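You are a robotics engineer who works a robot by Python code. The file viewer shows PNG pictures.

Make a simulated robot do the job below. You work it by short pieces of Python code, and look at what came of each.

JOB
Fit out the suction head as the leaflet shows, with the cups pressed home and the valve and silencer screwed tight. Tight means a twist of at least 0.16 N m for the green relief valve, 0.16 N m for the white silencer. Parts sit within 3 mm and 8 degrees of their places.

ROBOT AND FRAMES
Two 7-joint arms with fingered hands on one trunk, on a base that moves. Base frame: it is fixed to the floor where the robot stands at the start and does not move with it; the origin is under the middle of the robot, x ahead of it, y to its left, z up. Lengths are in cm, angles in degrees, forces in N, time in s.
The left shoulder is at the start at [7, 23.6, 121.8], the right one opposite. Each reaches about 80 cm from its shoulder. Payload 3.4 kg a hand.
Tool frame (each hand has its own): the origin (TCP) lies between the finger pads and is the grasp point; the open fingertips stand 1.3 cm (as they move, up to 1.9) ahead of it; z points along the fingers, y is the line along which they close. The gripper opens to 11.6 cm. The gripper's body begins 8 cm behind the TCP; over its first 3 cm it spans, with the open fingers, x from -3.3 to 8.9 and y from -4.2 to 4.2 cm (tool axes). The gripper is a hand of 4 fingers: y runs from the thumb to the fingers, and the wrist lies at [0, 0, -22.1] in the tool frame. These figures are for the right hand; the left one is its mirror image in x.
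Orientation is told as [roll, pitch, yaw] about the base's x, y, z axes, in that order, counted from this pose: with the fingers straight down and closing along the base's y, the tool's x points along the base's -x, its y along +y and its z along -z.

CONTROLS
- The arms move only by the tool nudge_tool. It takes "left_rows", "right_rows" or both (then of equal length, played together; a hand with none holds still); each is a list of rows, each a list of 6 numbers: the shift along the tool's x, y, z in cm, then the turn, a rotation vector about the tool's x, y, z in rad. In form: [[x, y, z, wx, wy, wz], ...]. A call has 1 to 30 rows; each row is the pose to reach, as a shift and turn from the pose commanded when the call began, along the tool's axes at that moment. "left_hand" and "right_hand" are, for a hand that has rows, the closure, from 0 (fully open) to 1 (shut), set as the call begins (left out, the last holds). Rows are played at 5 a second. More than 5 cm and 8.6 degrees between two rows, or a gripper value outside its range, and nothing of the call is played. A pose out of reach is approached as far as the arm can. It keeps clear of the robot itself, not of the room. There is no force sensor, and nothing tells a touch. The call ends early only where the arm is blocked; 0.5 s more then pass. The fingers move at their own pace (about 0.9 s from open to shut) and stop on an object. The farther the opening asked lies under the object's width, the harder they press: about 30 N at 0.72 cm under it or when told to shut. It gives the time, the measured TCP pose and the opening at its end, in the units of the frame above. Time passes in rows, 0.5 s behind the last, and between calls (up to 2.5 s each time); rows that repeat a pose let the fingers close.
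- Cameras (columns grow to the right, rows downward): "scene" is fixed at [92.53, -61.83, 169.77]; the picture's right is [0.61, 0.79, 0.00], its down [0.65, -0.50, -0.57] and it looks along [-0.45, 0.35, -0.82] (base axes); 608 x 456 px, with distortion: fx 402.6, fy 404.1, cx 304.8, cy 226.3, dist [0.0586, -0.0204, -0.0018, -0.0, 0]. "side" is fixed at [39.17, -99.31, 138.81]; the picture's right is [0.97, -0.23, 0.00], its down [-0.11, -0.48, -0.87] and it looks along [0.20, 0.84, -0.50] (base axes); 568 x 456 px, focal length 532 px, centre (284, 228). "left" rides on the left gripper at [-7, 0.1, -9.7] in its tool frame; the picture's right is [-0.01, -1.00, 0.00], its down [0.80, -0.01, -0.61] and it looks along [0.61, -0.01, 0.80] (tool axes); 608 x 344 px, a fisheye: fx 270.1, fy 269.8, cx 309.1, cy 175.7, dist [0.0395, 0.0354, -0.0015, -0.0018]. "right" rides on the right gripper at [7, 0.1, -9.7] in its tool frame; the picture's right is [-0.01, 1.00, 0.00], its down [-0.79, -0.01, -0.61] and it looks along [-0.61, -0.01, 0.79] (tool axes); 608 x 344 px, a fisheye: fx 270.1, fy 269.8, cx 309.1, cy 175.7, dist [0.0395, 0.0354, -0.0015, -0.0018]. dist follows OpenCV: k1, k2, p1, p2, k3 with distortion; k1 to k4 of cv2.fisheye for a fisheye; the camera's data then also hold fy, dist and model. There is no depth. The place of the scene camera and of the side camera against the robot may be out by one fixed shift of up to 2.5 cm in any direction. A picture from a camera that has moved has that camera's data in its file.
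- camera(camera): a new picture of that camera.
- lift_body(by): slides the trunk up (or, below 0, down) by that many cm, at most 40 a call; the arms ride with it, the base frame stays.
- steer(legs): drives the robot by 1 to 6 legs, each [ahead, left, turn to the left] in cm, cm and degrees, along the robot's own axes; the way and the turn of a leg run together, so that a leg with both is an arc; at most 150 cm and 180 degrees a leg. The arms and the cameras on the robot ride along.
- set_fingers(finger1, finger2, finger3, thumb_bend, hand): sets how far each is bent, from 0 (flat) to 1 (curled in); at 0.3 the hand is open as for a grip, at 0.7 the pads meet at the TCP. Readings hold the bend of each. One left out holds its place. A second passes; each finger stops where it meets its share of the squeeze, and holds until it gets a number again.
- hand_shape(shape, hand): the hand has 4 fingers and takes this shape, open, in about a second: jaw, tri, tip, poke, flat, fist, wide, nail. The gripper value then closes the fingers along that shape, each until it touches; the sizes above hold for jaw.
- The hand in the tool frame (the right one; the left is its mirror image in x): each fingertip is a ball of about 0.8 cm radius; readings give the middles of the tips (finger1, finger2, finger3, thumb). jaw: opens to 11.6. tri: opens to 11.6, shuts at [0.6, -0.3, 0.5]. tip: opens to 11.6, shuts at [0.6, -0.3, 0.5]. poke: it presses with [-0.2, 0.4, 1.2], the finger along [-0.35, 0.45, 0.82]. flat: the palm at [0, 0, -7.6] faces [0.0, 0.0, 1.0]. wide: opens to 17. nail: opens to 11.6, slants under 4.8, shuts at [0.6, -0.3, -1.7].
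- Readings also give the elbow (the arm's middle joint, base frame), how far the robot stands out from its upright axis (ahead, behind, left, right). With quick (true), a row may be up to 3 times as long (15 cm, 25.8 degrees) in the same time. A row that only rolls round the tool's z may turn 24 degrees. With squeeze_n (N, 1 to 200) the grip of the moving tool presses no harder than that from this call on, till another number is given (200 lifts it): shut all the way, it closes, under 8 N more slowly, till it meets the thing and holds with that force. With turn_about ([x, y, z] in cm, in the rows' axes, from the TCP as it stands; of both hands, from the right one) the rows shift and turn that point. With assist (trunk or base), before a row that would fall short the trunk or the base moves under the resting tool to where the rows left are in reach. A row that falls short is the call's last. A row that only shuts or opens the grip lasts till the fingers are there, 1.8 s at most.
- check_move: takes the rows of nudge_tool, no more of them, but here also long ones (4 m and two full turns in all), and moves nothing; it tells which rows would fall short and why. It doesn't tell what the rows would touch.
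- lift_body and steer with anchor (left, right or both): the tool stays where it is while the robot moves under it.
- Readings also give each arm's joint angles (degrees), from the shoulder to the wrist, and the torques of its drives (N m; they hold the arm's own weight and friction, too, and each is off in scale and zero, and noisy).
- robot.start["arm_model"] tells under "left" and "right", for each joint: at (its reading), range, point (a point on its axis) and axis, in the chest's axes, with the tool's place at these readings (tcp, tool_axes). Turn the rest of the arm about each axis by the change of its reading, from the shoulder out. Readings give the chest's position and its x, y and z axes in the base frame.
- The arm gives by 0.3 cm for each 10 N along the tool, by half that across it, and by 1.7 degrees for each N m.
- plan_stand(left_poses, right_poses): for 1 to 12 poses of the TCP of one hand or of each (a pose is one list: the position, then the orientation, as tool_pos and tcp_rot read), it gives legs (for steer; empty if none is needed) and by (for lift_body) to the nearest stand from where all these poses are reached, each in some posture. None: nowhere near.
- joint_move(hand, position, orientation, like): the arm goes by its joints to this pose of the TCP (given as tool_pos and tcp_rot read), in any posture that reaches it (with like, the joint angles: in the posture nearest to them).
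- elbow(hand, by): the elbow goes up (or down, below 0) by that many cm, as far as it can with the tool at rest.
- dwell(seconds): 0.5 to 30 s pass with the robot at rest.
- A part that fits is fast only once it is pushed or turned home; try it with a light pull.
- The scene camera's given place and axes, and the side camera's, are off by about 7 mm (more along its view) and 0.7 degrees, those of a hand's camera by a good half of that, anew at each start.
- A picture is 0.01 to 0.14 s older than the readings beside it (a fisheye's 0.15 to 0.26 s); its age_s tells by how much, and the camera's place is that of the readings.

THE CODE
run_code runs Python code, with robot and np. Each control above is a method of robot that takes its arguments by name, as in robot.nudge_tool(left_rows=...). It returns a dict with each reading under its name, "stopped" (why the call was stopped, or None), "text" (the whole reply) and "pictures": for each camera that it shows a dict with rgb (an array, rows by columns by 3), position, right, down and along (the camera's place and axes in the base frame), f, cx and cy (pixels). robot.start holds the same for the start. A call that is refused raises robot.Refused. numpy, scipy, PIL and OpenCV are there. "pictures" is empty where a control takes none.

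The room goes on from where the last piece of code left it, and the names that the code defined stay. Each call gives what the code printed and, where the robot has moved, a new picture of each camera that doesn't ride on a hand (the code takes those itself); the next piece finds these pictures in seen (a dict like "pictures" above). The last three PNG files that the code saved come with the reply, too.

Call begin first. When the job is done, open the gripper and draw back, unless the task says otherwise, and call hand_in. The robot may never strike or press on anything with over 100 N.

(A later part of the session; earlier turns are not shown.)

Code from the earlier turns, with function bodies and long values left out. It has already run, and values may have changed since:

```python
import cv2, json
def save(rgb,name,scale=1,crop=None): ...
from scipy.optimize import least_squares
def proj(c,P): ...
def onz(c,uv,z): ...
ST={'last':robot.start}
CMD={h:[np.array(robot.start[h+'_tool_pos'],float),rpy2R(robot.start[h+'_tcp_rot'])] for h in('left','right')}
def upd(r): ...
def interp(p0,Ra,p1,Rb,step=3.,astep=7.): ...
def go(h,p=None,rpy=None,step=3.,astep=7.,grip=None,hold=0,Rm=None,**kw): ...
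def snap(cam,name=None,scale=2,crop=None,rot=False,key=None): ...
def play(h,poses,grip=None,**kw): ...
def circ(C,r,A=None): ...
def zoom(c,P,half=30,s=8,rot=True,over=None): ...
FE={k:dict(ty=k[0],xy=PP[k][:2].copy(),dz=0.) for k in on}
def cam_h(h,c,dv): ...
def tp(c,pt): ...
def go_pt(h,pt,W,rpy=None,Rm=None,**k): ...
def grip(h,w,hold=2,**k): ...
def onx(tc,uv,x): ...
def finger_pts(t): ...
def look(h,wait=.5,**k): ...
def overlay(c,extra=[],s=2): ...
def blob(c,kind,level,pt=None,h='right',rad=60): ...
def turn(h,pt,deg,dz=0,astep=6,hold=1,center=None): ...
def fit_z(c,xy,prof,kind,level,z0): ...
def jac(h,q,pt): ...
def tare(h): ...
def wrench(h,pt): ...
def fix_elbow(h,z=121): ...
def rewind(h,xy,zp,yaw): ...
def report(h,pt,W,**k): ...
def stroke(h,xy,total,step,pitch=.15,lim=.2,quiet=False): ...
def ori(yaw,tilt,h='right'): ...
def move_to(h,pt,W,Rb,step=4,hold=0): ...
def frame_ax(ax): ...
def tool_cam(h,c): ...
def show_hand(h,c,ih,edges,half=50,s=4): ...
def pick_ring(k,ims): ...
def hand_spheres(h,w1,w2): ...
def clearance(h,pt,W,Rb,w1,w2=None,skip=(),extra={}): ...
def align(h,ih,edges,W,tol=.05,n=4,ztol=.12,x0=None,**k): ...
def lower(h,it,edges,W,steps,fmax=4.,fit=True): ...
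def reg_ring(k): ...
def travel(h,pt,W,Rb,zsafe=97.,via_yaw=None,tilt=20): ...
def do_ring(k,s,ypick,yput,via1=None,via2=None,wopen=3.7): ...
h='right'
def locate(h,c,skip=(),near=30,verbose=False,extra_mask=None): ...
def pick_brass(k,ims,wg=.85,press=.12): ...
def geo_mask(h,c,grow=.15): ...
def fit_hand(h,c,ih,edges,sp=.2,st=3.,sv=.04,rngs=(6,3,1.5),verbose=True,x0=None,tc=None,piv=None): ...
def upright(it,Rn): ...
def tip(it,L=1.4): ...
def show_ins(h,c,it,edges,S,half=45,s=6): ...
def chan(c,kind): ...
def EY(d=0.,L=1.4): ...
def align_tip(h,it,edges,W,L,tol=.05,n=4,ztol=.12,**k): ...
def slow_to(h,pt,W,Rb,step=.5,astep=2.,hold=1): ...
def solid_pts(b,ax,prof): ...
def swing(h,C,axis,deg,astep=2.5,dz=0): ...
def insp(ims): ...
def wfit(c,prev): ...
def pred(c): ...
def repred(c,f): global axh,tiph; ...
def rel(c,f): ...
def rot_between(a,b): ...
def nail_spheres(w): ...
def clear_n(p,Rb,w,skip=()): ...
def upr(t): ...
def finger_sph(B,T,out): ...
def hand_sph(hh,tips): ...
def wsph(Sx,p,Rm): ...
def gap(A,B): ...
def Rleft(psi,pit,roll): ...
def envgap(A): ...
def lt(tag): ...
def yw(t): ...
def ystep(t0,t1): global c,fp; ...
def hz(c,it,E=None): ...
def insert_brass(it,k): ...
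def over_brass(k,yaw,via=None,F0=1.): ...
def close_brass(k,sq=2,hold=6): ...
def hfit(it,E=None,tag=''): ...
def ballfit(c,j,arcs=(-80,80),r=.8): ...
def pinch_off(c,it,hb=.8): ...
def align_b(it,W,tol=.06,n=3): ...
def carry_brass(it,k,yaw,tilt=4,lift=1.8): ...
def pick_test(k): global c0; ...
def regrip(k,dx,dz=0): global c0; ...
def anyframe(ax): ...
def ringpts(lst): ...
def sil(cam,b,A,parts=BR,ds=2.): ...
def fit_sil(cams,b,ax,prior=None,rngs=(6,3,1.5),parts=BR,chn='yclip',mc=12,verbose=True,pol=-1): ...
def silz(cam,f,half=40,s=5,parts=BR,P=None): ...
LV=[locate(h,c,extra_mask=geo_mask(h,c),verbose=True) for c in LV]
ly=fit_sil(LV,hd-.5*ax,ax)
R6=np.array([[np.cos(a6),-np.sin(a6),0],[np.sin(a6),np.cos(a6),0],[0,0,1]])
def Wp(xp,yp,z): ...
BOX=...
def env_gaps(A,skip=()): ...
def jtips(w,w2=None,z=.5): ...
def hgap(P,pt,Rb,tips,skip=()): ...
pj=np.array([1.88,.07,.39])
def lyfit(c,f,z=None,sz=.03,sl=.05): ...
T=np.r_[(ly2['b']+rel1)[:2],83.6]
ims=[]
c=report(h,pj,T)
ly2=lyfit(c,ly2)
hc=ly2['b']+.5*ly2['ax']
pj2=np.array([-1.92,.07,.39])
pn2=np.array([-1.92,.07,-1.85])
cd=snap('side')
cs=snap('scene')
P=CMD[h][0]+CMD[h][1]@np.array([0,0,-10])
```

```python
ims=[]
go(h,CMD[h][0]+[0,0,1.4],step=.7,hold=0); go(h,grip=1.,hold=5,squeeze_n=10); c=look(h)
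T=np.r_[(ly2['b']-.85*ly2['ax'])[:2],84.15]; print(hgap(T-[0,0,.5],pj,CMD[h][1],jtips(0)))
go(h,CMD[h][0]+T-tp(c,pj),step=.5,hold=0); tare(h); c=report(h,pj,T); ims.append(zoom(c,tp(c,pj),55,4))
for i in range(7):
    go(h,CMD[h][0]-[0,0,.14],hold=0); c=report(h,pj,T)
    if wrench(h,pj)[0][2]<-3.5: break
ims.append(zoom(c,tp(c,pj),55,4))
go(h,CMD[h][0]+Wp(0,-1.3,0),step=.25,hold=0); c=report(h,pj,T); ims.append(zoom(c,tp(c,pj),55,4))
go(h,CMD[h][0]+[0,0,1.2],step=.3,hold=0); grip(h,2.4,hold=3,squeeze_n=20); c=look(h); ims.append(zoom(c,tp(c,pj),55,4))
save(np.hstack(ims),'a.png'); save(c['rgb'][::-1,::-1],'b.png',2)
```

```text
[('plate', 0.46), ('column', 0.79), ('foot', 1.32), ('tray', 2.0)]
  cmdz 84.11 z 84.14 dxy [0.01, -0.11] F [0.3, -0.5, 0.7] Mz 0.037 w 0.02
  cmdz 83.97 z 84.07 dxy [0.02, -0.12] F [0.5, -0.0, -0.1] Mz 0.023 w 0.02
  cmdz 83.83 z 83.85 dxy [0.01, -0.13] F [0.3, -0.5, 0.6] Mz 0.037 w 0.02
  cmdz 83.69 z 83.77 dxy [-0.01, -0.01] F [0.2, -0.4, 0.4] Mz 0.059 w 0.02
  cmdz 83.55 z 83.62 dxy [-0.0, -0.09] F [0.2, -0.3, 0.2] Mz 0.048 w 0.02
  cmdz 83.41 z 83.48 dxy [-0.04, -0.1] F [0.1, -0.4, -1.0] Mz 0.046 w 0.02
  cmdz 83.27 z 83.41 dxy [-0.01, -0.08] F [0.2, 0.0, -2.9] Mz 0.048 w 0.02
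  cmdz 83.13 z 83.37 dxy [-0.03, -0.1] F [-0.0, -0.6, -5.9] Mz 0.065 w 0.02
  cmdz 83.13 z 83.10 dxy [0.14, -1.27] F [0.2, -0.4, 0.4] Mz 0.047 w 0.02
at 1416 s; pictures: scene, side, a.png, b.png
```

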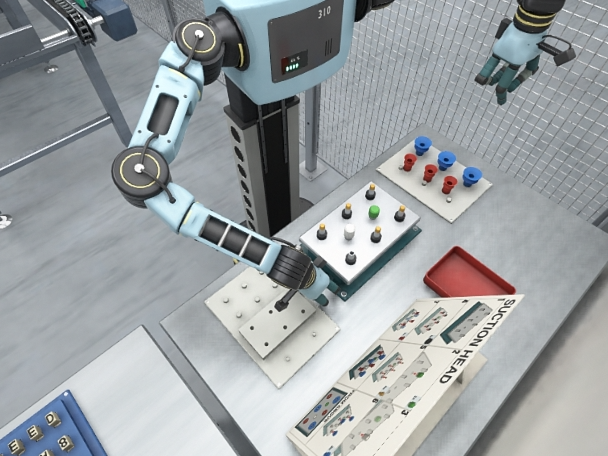

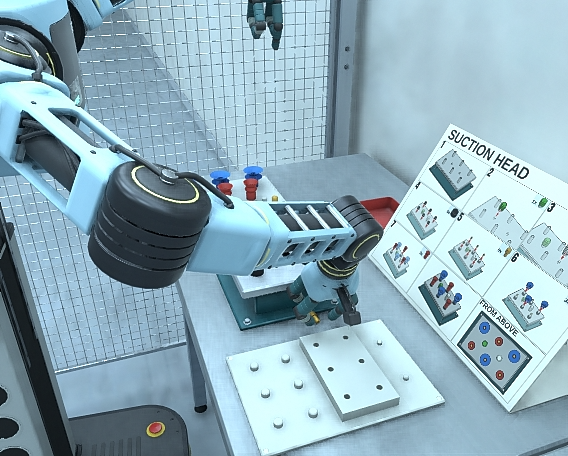

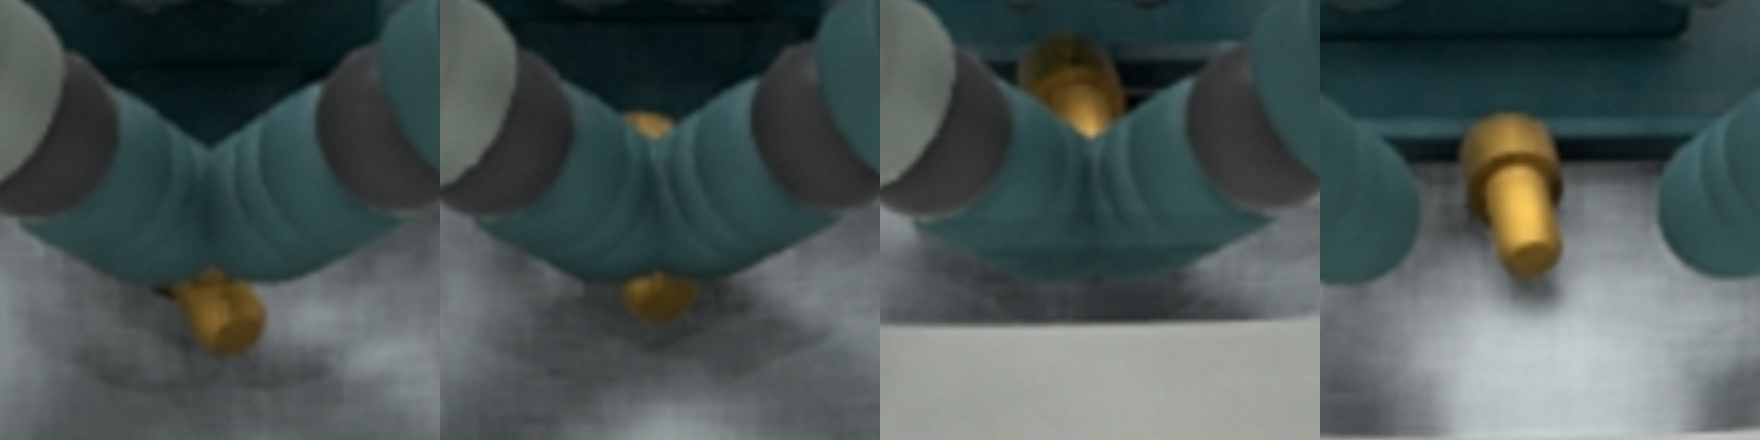

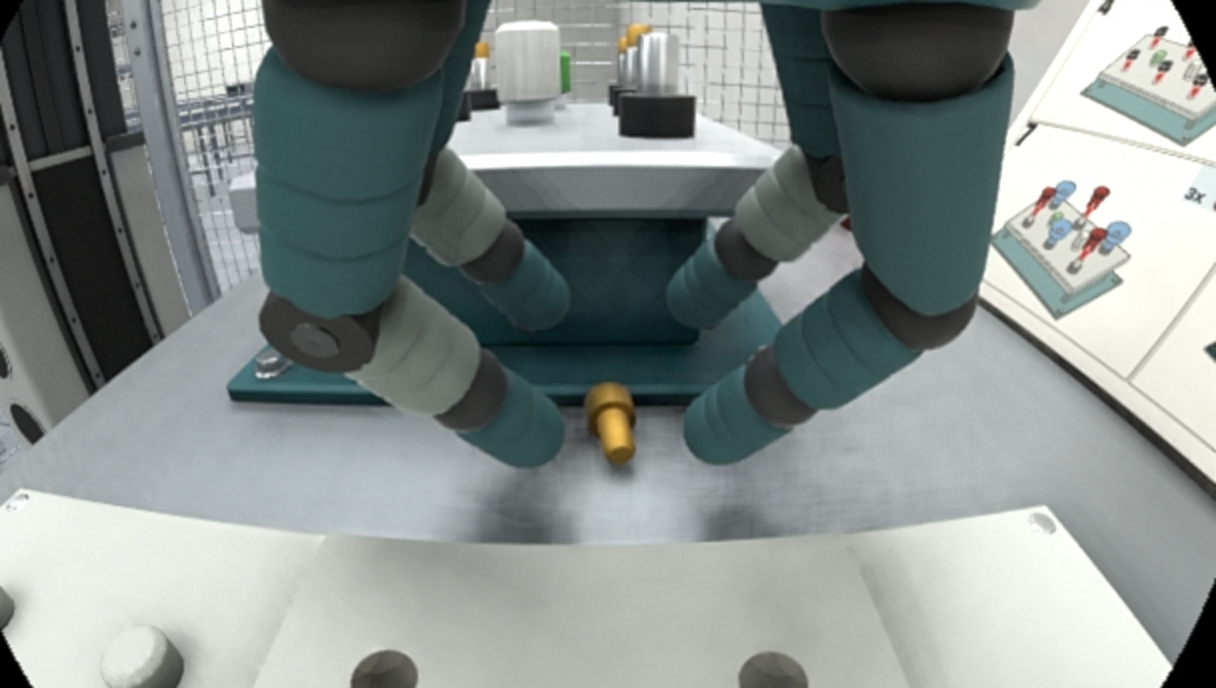

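```python
c=locate(h,c,extra_mask=geo_mask(h,c),verbose=True); cA=c
ly2=lyfit(c,dict(b=np.array([62.15,-31.35,83]),ax=np.array([-.2,1,0])),z=83.0,sz=.01,sl=.02); ly2=lyfit(c,ly2,z=83.0,sz=.01,sl=.02); print('b',ly2['b']@R6)
def px(u,v): return [607-u/2,343-v/2]
print('foot bottom',[(onz(c,px(u,v),82.37)@R6).round(2) for u,v in((500,406),(660,406))])
print('column bottom',[(onz(c,px(u,v),82.97)@R6).round(2) for u,v in((600,344),(698,342))])
def line_tri(obs):
    A=[];B=[]
    for cc,uv in obs:
        o=cc['position']@R6; d=(onz(cc,uv,80.)-cc['position'])@R6; A.append([d[2],-d[1]]); B.append(d[2]*o[1]-d[1]*o[2])
    return np.linalg.lstsq(np.array(A),np.array(B),rcond=None)[0].round(2)
print('plate side top',line_tri([(c,px(620,168)),(LV[1],px(900,510))]),'side bottom',line_tri([(c,px(620,215)),(LV[1],px(884,510))]),'chamfer top',line_tri([(c,px(620,154)),(LV[1],px(920,510))]))
save(c['rgb'][::-1,::-1],'a.png',5,crop=(220,50,420,250)); save(LV[1]['rgb'][::-1,::-1],'b.png',6,crop=(350,200,500,320))
```

```text
loc dv [0.27 0.01 0.06] [ 0. -0. -0.] med 0.09 ['rS6']
  fit b [62.055, -31.426, 82.998] ax [-0.213, 0.977, -0.019] n 35 med 0.25 bias 0.04
  fit b [62.055, -31.423, 82.998] ax [-0.212, 0.977, -0.018] n 37 med 0.25 bias 0.05
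b [ 58.2  -38.09  83.  ]
foot bottom [array([ 55.02, -36.6 ,  82.37]), array([ 59.61, -36.65,  82.37])]
column bottom [array([ 57.92, -33.96,  82.97]), array([ 61.11, -33.9 ,  82.97])]
plate side top [-35.13  88.79] side bottom [-34.7  87.4] chamfer top [-34.84  89.12]
at 1416 s; pictures: a.png, b.png
```

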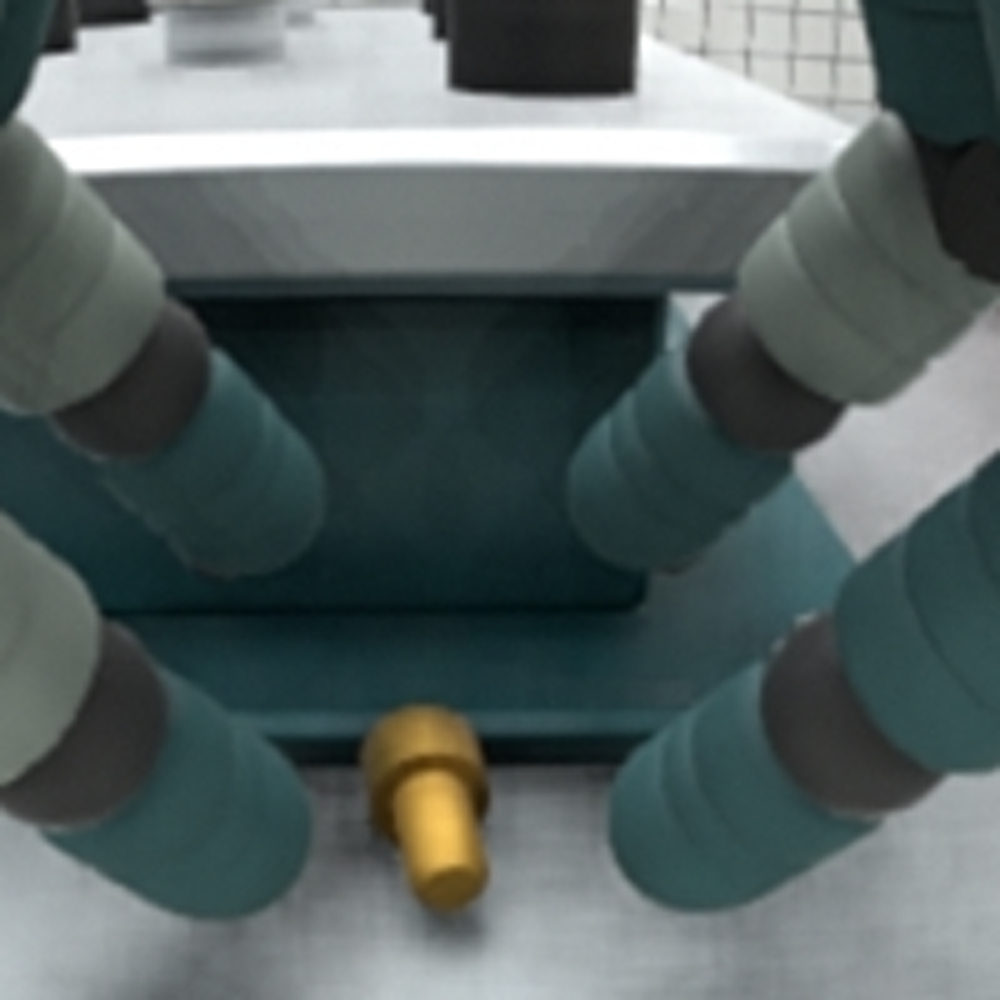

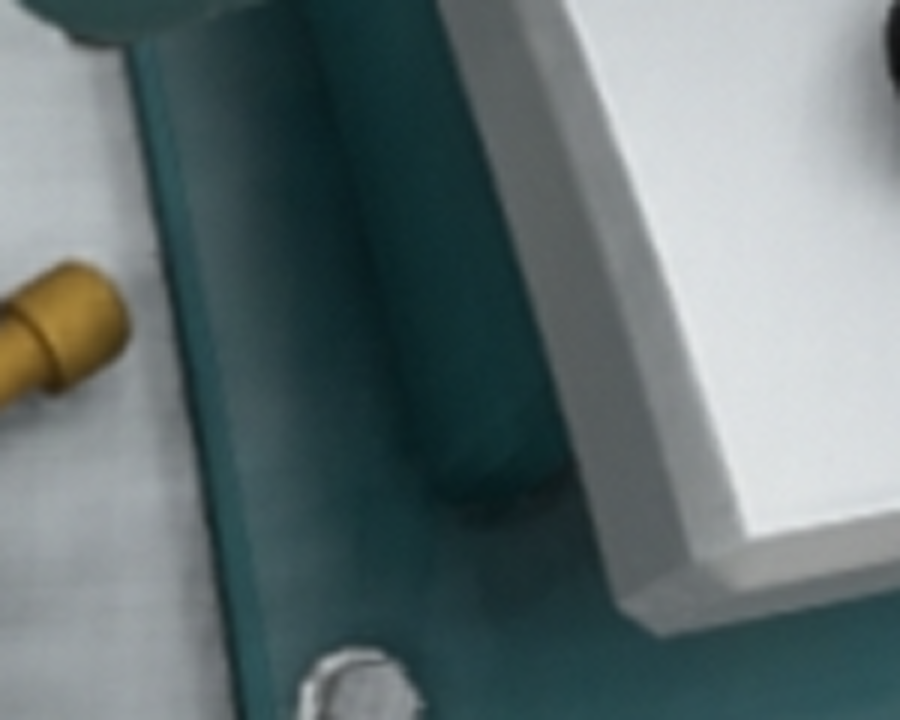

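```python
BOX['plate']=([46.6,-35.12,87.55],[63.65,-7.85,89.17]); BOX['column']=([49,-33.95,82],[61.2,-9,88])
Rb=ori(97,45); xq=(ly2['b']+.4*ly2['ax'])@R6; print(xq)
go(h,CMD[h][0]-CMD[h][1][:,2]*5,step=1.5,hold=0); grip(h,2.0,hold=1,squeeze_n=20)
move_to(h,pj,Wp(xq[0],-42.8,88.3),Rb,step=1.5,hold=0); fix_elbow(h,116)
move_to(h,pj,Wp(xq[0],-39.6,84.5),Rb,step=1.,hold=1); c=look(h,verbose=True); tare(h)
f=lyfit(c,ly2,z=83.0,sz=.01,sl=.02); print('b',f['b']@R6,'pinch',tp(c,pj)@R6,ST['last']['right_joint angles'])
print('tri',fit_sil([LV[1]]*0+[c,cA],f['b'],f['ax'])['b']@R6)
cd=snap('side'); save(zoom(cd,tp(c,pj)+[0,-5,3],70,5,rot=False),'a.png'); save(c['rgb'][::-1,::-1],'b.png',2)
```

```text
[ 58.16 -37.7   82.99]
  loc dv [-0.  0. -0.] [0. 0. 0.] med 9.00 []
  fit b [62.038, -31.608, 82.998] ax [-0.214, 0.977, 0.018] n 29 med 0.13 bias 0.02
b [ 58.16 -38.28  83.  ] pinch [ 58.23 -39.61  84.52] [52.3, 56.2, -78.0, 76.5, -56.1, 63.1, -8.2]
  fit b [62.015, -31.1, 82.733] ax [-0.225, 0.974, 0.007] n 67 med 0.26 bias -0.16
tri [ 58.19 -37.77  82.73]
at 1421 s; pictures: scene, side, a.png, b.png
```

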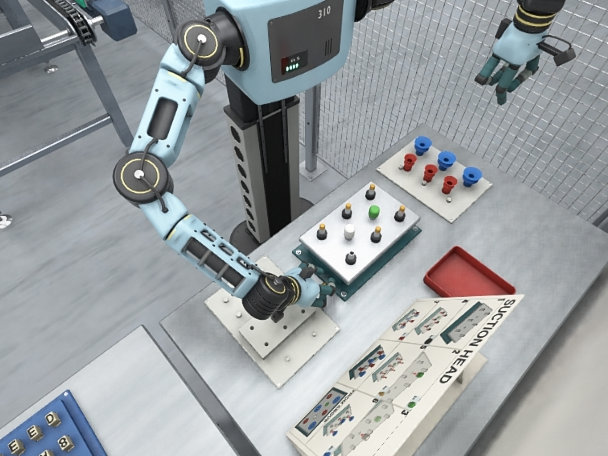

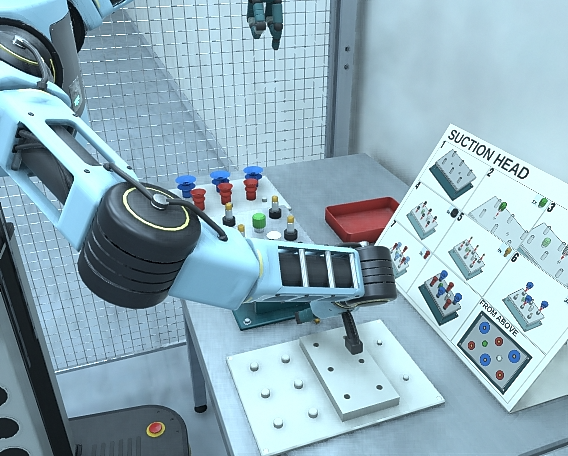

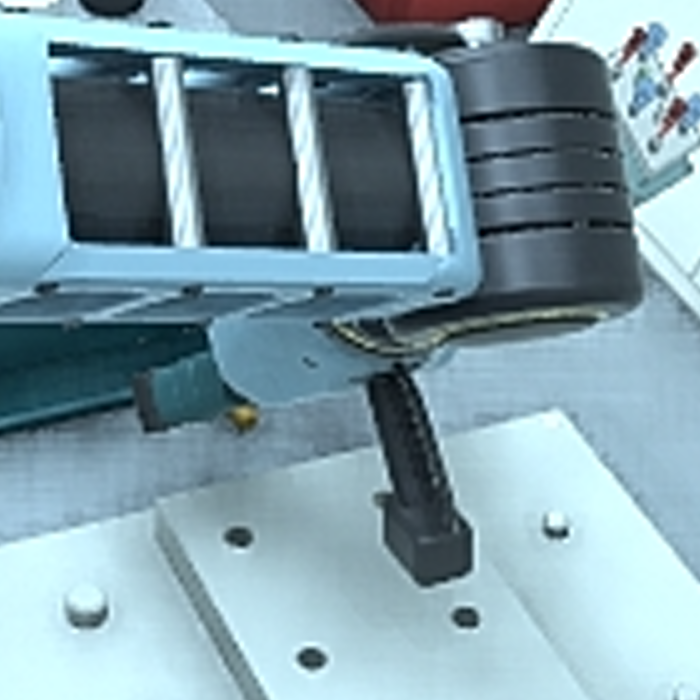

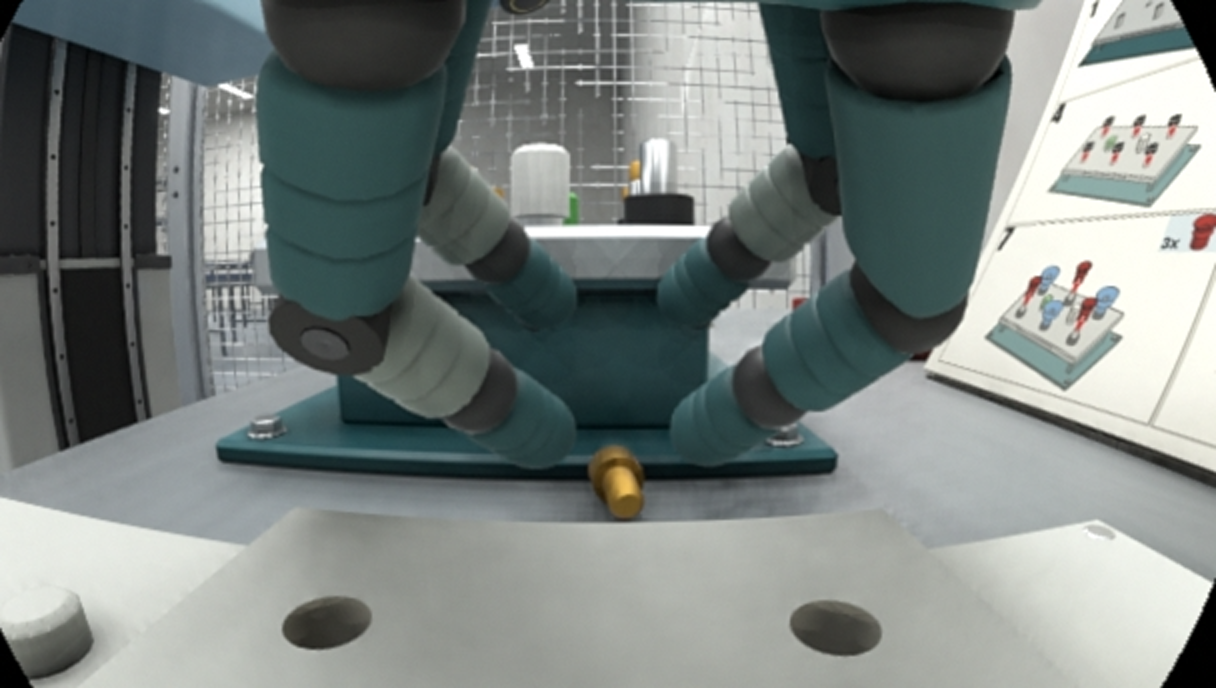

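```python
def rep2():
    global c,f
    c=snap(h); c=cam_h(h,c,np.zeros(6)); c['dv']=np.zeros(6); F=wrench(h,pj)[0]@R6; print('  pinch',(tp(c,pj)@R6).round(2),'F',F.round(1)); return F
for yq,z in((-39.3,83.8),(-38.9,83.45),(-38.5,83.35),(-38.15,83.3)):
    go_pt(h,pj,Wp(xq[0]-.08,yq,z),step=.3,hold=1); F=rep2()
    if np.abs(F).max()>3: break
else:
    for i in range(4):
        go(h,CMD[h][0]-[0,0,.1],hold=1); F=rep2()
        if np.abs(F).max()>2: break
zt=tp(c,pj)[2]; f=lyfit(c,ly2,z=zt-.14,sz=.01,sl=.02); print('b',f['b']@R6); f2=fit_sil([c],f['b'],f['ax'],prior=lambda b,a:np.array([a[2]/.02])); print(f2['b']@R6)
save(silz(c,f,60,5),'a.png'); save(c['rgb'][::-1,::-1],'b.png',2)
```

```text
pinch [ 58.2  -39.26  83.8 ] F [-0.   1.  -0.7]
  pinch [ 58.31 -38.92  83.4 ] F [-0.1  0.2 -0.3]
  pinch [ 58.18 -38.6   83.42] F [ 0.2  0.6 -0.9]
  pinch [ 58.14 -38.27  83.33] F [ 0.2  0.9 -1.5]
  pinch [ 58.23 -38.16  83.18] F [ 0.2  1.1 -1.2]
  pinch [ 58.22 -38.24  83.18] F [ 0.2  1.  -1.3]
  pinch [ 58.25 -38.18  82.97] F [ 0.2  1.  -2.3]
  fit b [61.968, -31.258, 82.831] ax [-0.129, 0.992, 0.001] n 14 med 0.29 bias -0.09
b [ 58.13 -37.92  82.83]
  fit b [62.047, -31.783, 82.997] ax [-0.044, 0.999, 0.0] n 10 med 0.27 bias 0.00
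[ 58.15 -38.45  83.  ]
at 1426 s; pictures: scene, side, a.png, b.png
```

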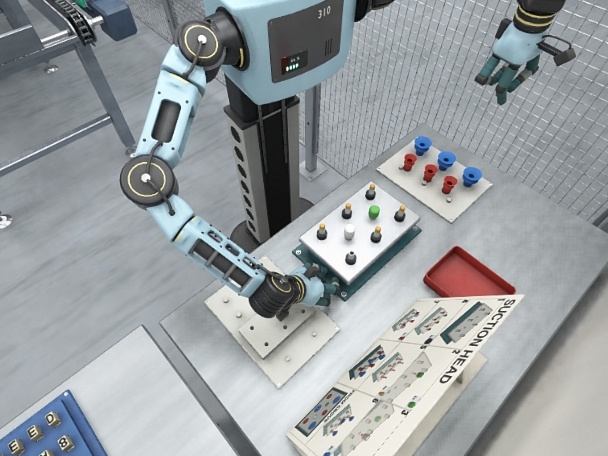

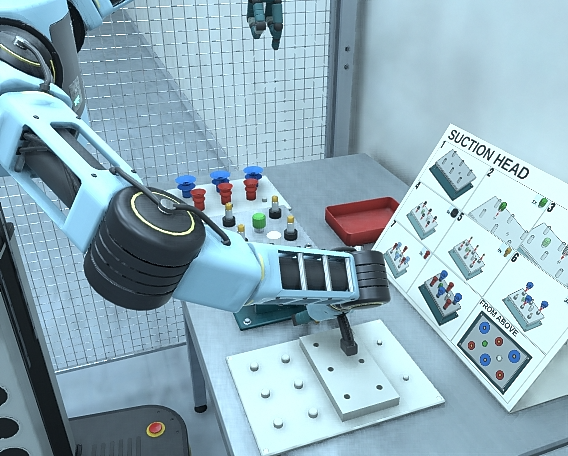

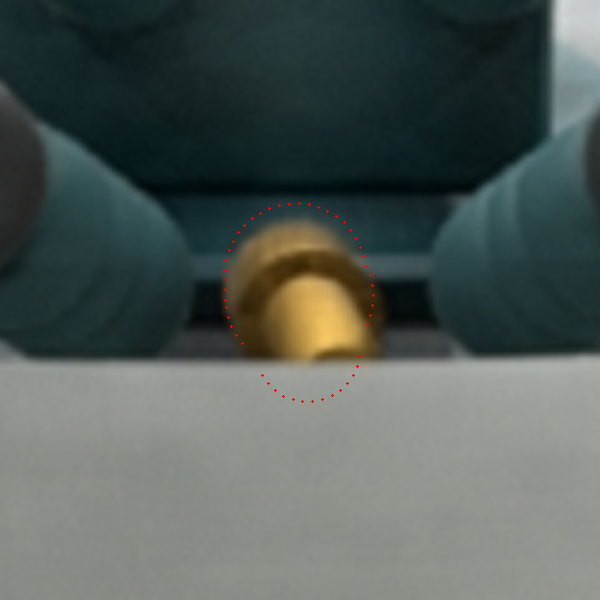

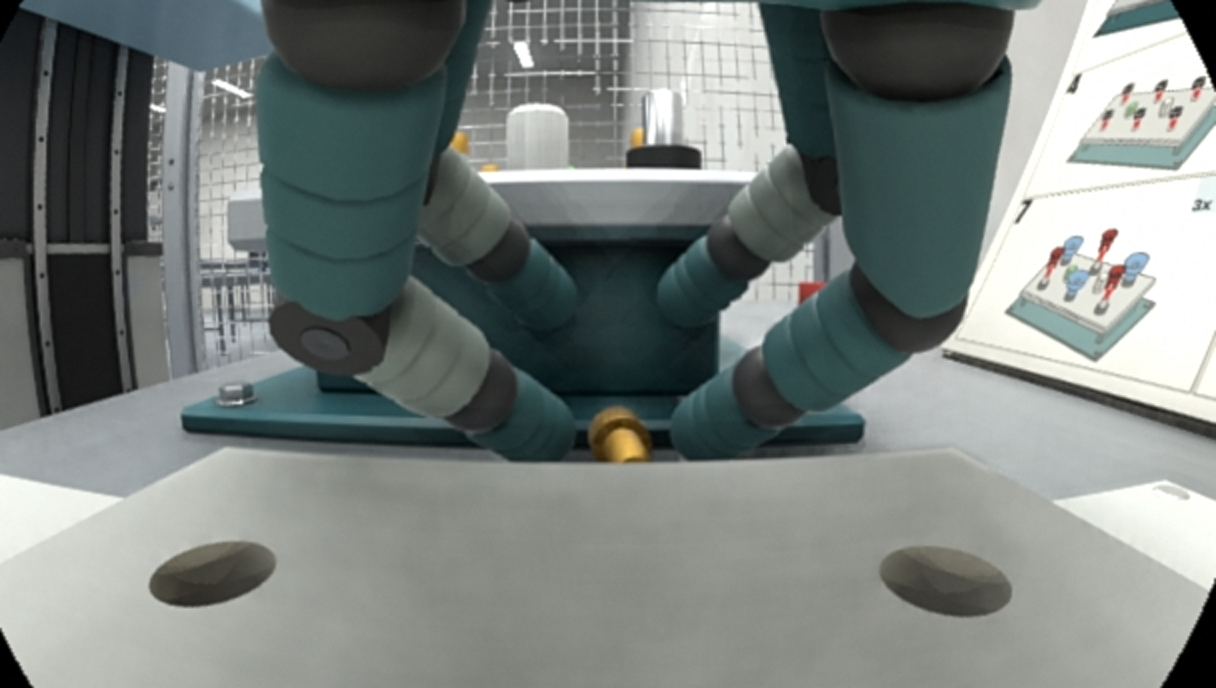

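```python
def loc_pts(c,obs,sp=.15):
    def res(x):
        k=cam_h(h,c,x); return np.r_[np.concatenate([proj(k,P)[0]-uv for P,uv in obs])/.7,x/np.array([sp]*3+[.003]*3)]
    o=least_squares(res,np.zeros(6),x_scale=[.1]*3+[.002]*3); print('dv',o.x[:3].round(2),np.degrees(o.x[3:]).round(2),'res',o.fun[:-6].round(1)); return o.x
dv=loc_pts(c,[(np.r_[FE['h1']['xy'],84.65],np.array(px(213,573))),(np.r_[FE['h4']['xy'],84.65],np.array(px(946,581)))])
k=cam_h(h,c,dv); print('pinch',(tp(k,pj)@R6).round(2))
for yq in(-37.9,-38.1,-38.3):
    f=dict(b=Wp(58.2,yq,83.0),ax=ly2['ax']); ims.append(silz(k,f,35,6,P=tp(k,pj)))
save(np.hstack(ims[-3:]),'a.png')
```

```text
dv [0.2  0.14 0.34] [-0.08  0.06 -0.01] res [-0.1  0.4 -0.1 -0.2]
pinch [ 58.2  -38.01  83.27]
at 1426 s; pictures: a.png
```

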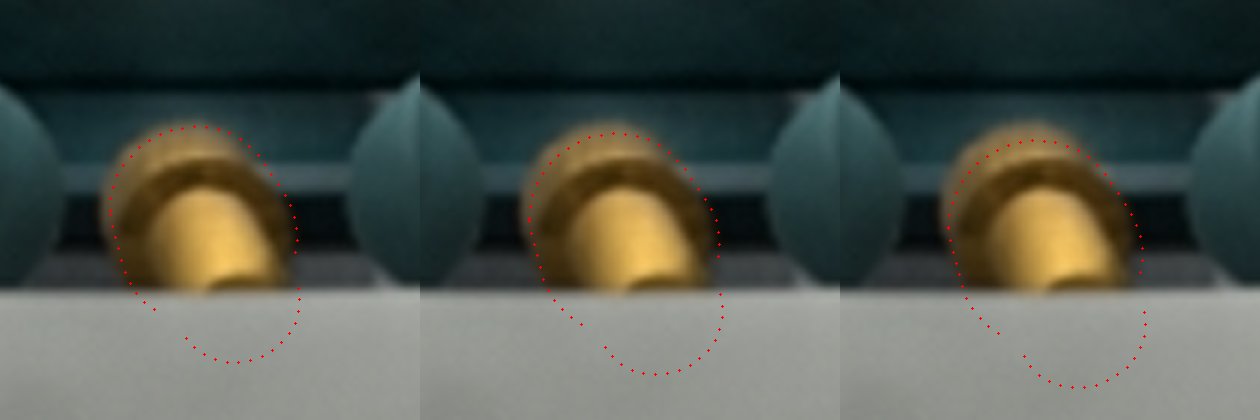

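```python
go(h,CMD[h][0]+[0,0,.18],hold=1); rep2(); tare(h)
for i in range(2):
    go(h,CMD[h][0]+Wp(-.03,.18,0),hold=1); F=rep2()
go(h,CMD[h][0]-[0,0,.15],hold=1); F=rep2()
def holes_px(c,keys=('h1','h4'),dv0=None):
    k=cam_h(h,c,np.zeros(6) if dv0 is None else dv0); g=cv2.GaussianBlur(c['rgb'].astype(np.float32).mean(2),(0,0),.6); out=[]
    for n in keys:
        P=np.r_[FE[n]['xy'],84.65]; u=proj(k,P)[0]; rr=np.abs(proj(k,circ(P,.43))-u).max(0)+12; x0,y0=np.int32(u-rr); x1,y1=np.int32(u+rr); sub=g[max(y0,0):y1,max(x0,0):x1]
        m=(sub<np.percentile(sub,85)-22).astype(np.uint8); n_,lab,st_,ce=cv2.connectedComponentsWithStats(m); j=1+np.argmax(st_[1:,4])
        off=cv2.moments(np.float32(proj(k,circ(P,.43)))); off=np.array([off['m10'],off['m01']])/off['m00']-u
        out.append((P,ce[j]+[max(x0,0),max(y0,0)]-off))
    return out
dv=loc_pts(c,holes_px(c,dv0=dv)); k=cam_h(h,c,dv); print('pinch',(tp(k,pj)@R6).round(2))
save(zoom(k,tp(k,pj),50,6),'a.png'); save(c['rgb'][::-1,::-1],'b.png',2)
```

```text
pinch [ 58.18 -38.19  83.04] F [-0.1 -0.   0.3]
  pinch [ 58.25 -37.99  83.16] F [ 0.2  0.9 -1.4]
  pinch [ 58.19 -37.96  83.14] F [ 0.1  0.9 -1.2]
  pinch [ 58.06 -37.91  83.04] F [ 0.5  3.1 -2.3]
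dv [ 0.2  -0.02  0.47] [-0.09 -0.1   0.1 ] res [ 0.1 -0.3 -0.1  0.5]
pinch [ 58.   -37.91  83.47]
at 1429 s; pictures: scene, side, a.png, b.png
```

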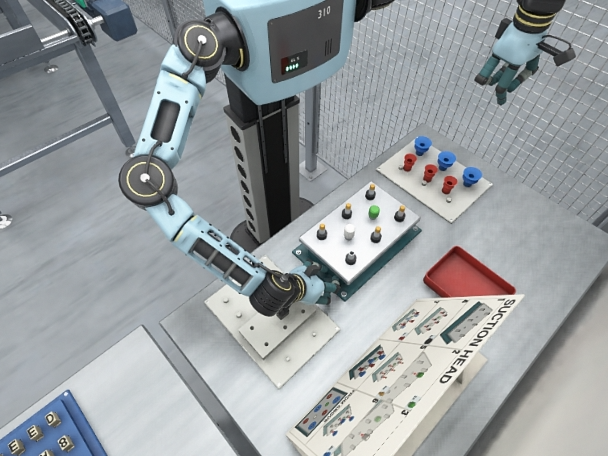

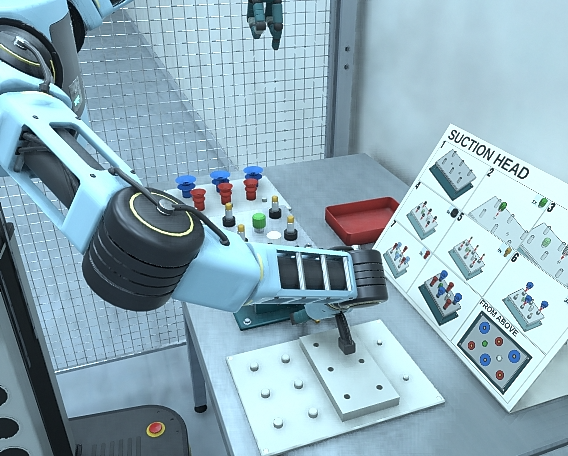

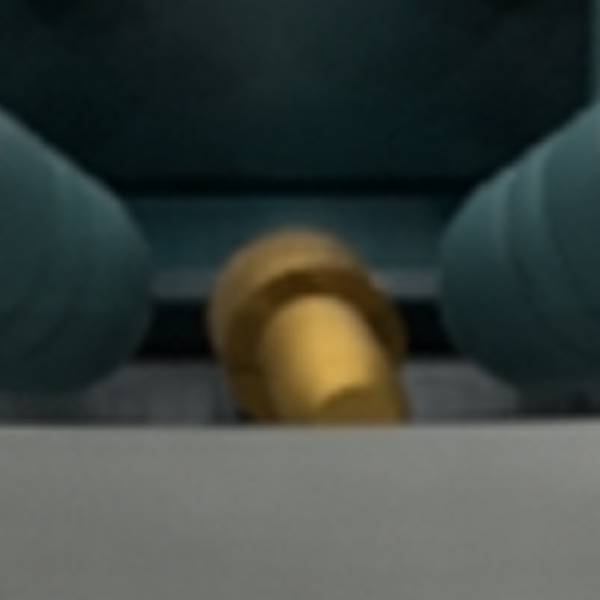

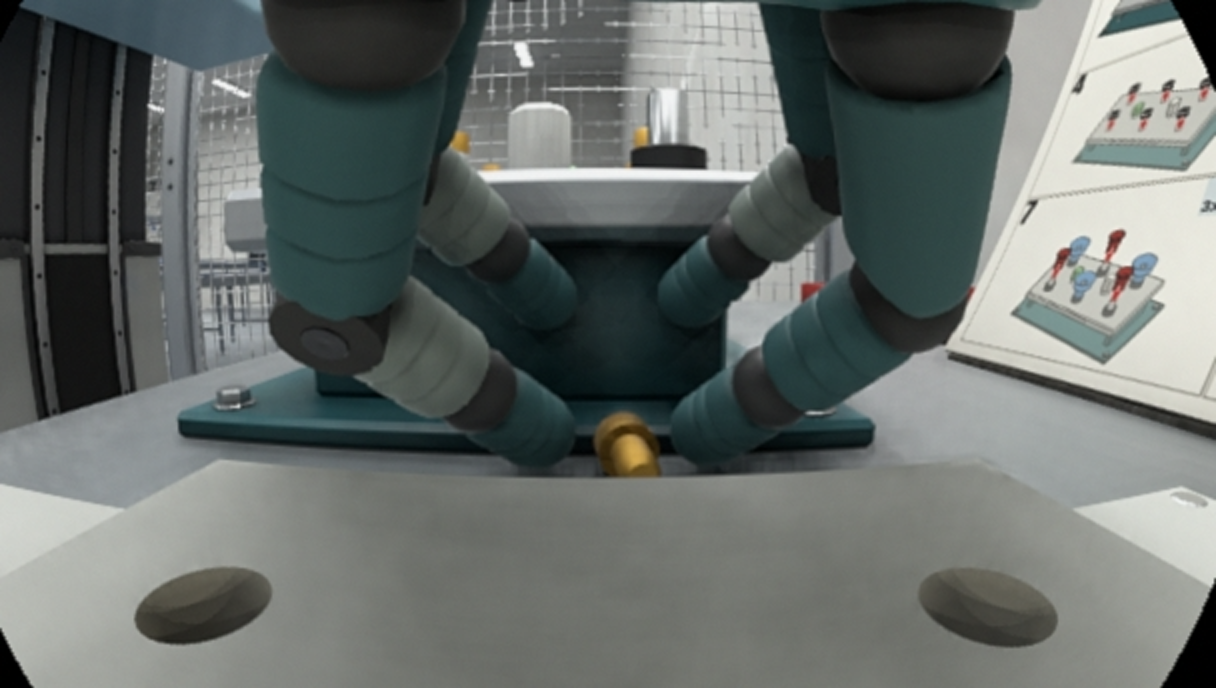

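```python
ims=[]
go(h,CMD[h][0]-[0,0,.1],hold=0); rep2()
go(h,grip=1.,hold=5,squeeze_n=2); rep2(); r=ST['last']; print(r['right_width'],r['right_fingertips']); ims.append(zoom(c,tp(c,pj),45,5))
go(h,CMD[h][0]+Wp(0,-.3,.45),step=.25,hold=0)
go(h,CMD[h][0]+Wp(0,-1.1,.1),step=.3,hold=0); rep2(); r=ST['last']; print(r['right_width'],r['right_fingertips']); ims.append(zoom(c,tp(c,pj),45,5))
save(np.hstack(ims),'a.png'); save(c['rgb'][::-1,::-1],'b.png',2)
```

```text
pinch [ 58.14 -37.89  82.94] F [ 1.   2.3 -4.3]
  pinch [ 58.1  -37.93  82.95] F [-0.1  2.  -4.2]
0.3 [[1.91, 1.4, 0.55], [-1.91, 0.76, 0.36], [-1.95, -0.68, 0.38], [1.76, -0.98, 0.49]]
  pinch [ 58.23 -39.07  83.5 ] F [ 0.  -0.1  0.4]
0.3 [[1.91, 1.4, 0.55], [-1.91, 0.76, 0.36], [-1.99, -0.54, 0.36], [1.76, -0.98, 0.49]]
at 1433 s; pictures: scene, side, a.png, b.png
```

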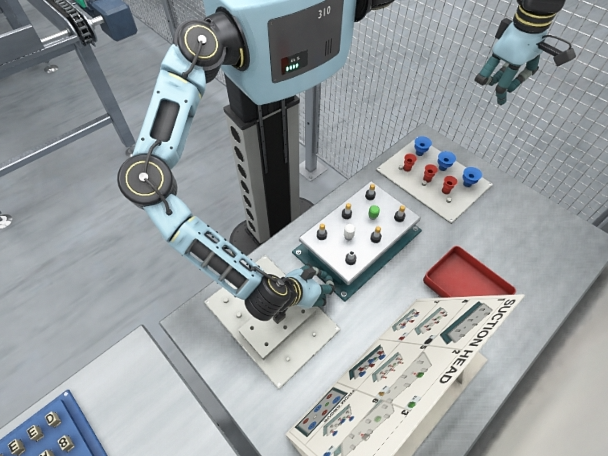

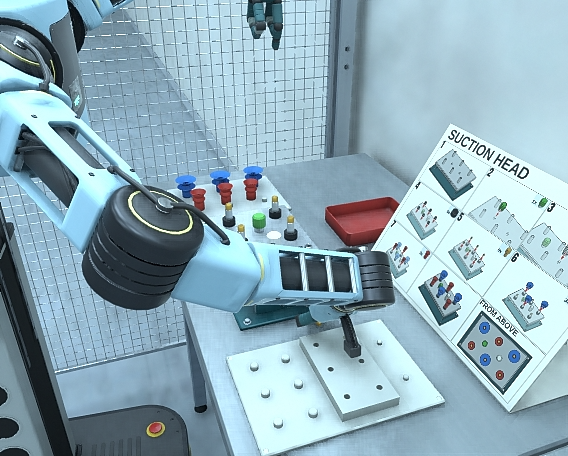

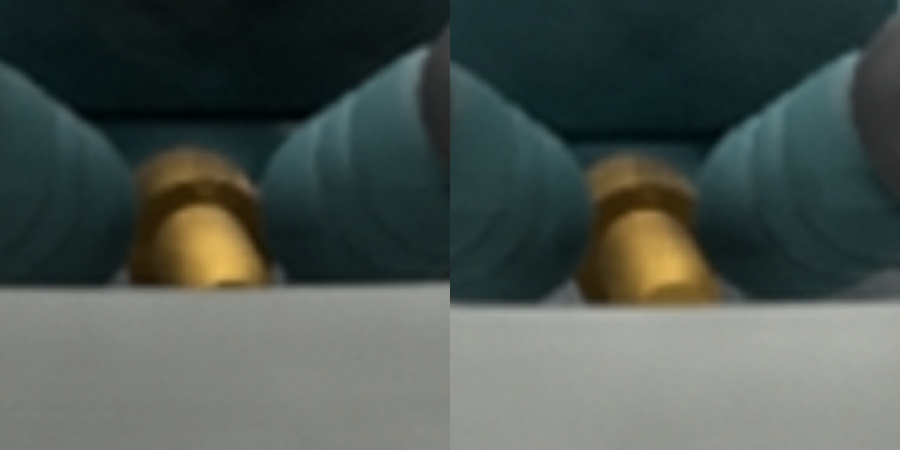

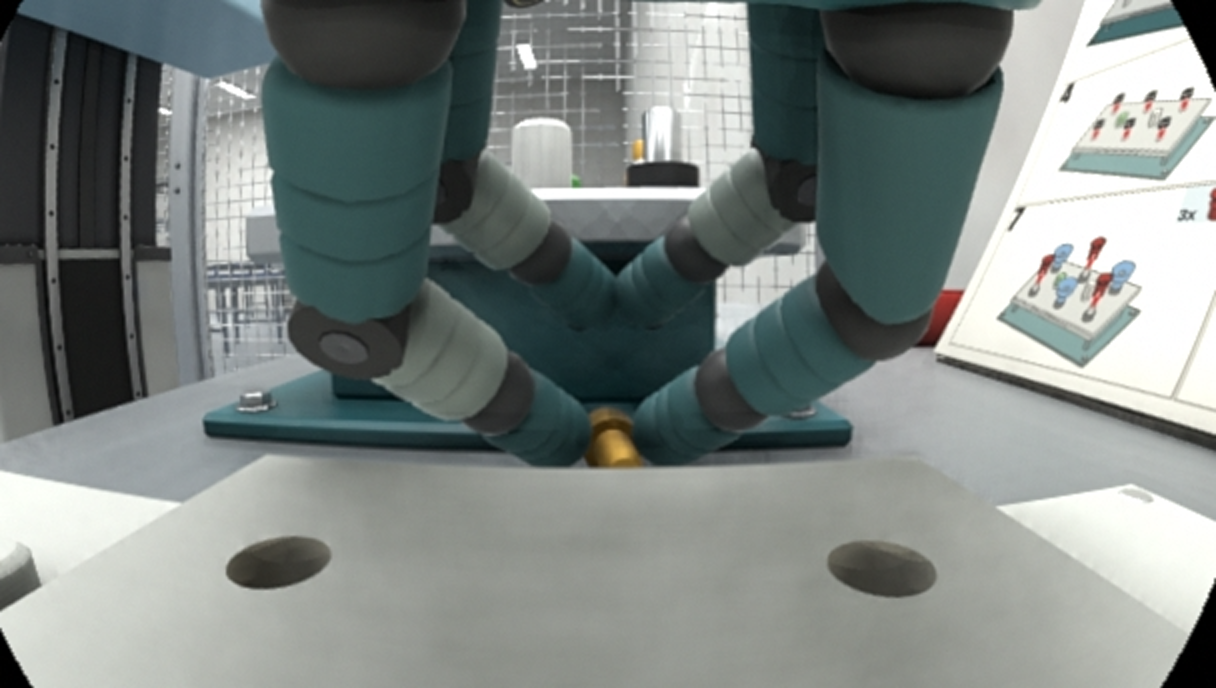

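```python
go(h,CMD[h][0]-[0,0,.15],hold=0); ims=[]
for i in range(6):
    rep2(); r=ST['last']; print(r['t'],r['right_width'],r['right_fingertips'][0],r['right_fingertips'][3]); ims.append(zoom(tool_cam(h,c),pj,30,7))
    upd(robot.dwell(seconds=3))
save(np.vstack([np.hstack(ims[:3]),np.hstack(ims[3:])]),'a.png')
```

```text
pinch [ 58.22 -39.19  83.36] F [ 0.4  1.2 -1.3]
1433.5 0.3 [1.91, 1.4, 0.55] [1.76, -0.98, 0.49]
  pinch [ 58.21 -39.18  83.35] F [ 0.   0.4 -0.4]
1436.5 0.3 [1.91, 1.4, 0.55] [1.76, -0.98, 0.49]
  pinch [ 58.21 -39.18  83.35] F [-0.   0.3 -0.4]
1439.5 0.3 [1.91, 1.4, 0.55] [1.76, -0.98, 0.49]
  pinch [ 58.21 -39.18  83.35] F [ 0.2  0.6 -0.6]
1442.5 0.3 [1.91, 1.4, 0.55] [1.76, -0.98, 0.49]
  pinch [ 58.21 -39.18  83.35] F [ 0.1  0.5 -0.5]
1445.5 0.3 [1.91, 1.4, 0.55] [1.76, -0.98, 0.49]
  pinch [ 58.21 -39.18  83.35] F [ 0.1  0.6 -0.6]
1448.5 0.3 [1.91, 1.4, 0.55] [1.76, -0.98, 0.49]
at 1451 s; pictures: scene, side, a.png
```

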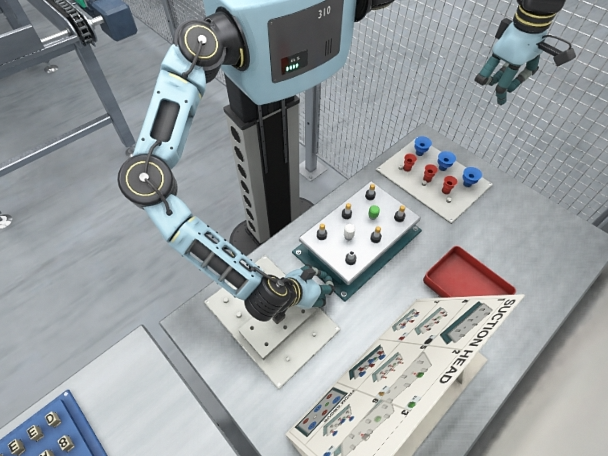

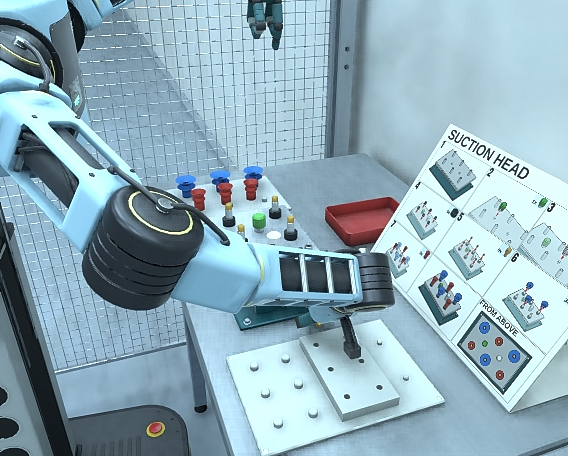

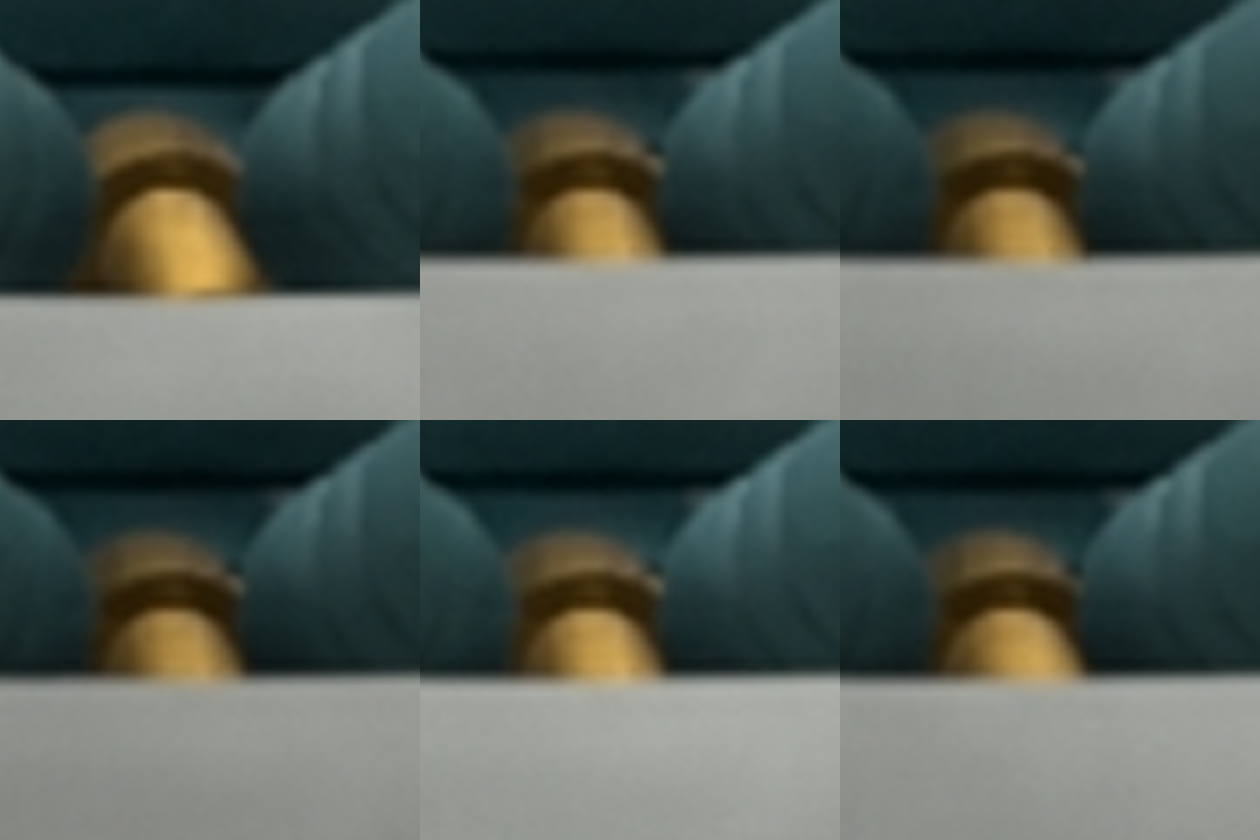

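```python
ims=[]; p0,Ra=CMD[h]; ps=[]; cur=p0
for d,st in((Wp(0,-1.4,2.2),.7),(Wp(0,-1.6,.75),.8),(Wp(-.55,-11.3,0),1.8),(Wp(0,0,-.55),.3)):
    ps+=interp(cur,Ra,cur+d,Ra,st,5); cur=cur+d
play(h,ps); tare(h); rep2(); ims.append(zoom(tool_cam(h,c),pj,40,5)); print(ST['last']['right_width'])
for i in range(6):
    go(h,CMD[h][0]-[0,0,.13],hold=0); F=rep2()
    if F[2]<-2.5: break
ims.append(zoom(tool_cam(h,c),pj,40,5))
save(np.hstack(ims),'a.png'); save(c['rgb'][::-1,::-1],'b.png',2)
```

```text
pinch [ 57.61 -53.48  85.79] F [0. 0. 0.]
0.3
  pinch [ 57.71 -53.39  85.61] F [ 0.1 -0.4  1. ]
  pinch [ 57.65 -53.56  85.44] F [-0.1 -0.6  1. ]
  pinch [ 57.65 -53.55  85.42] F [ 0.4 -0.   0.2]
  pinch [ 57.64 -53.54  85.41] F [ 0.5 -0.3 -3.6]
at 1457 s; pictures: scene, side, a.png, b.png
```

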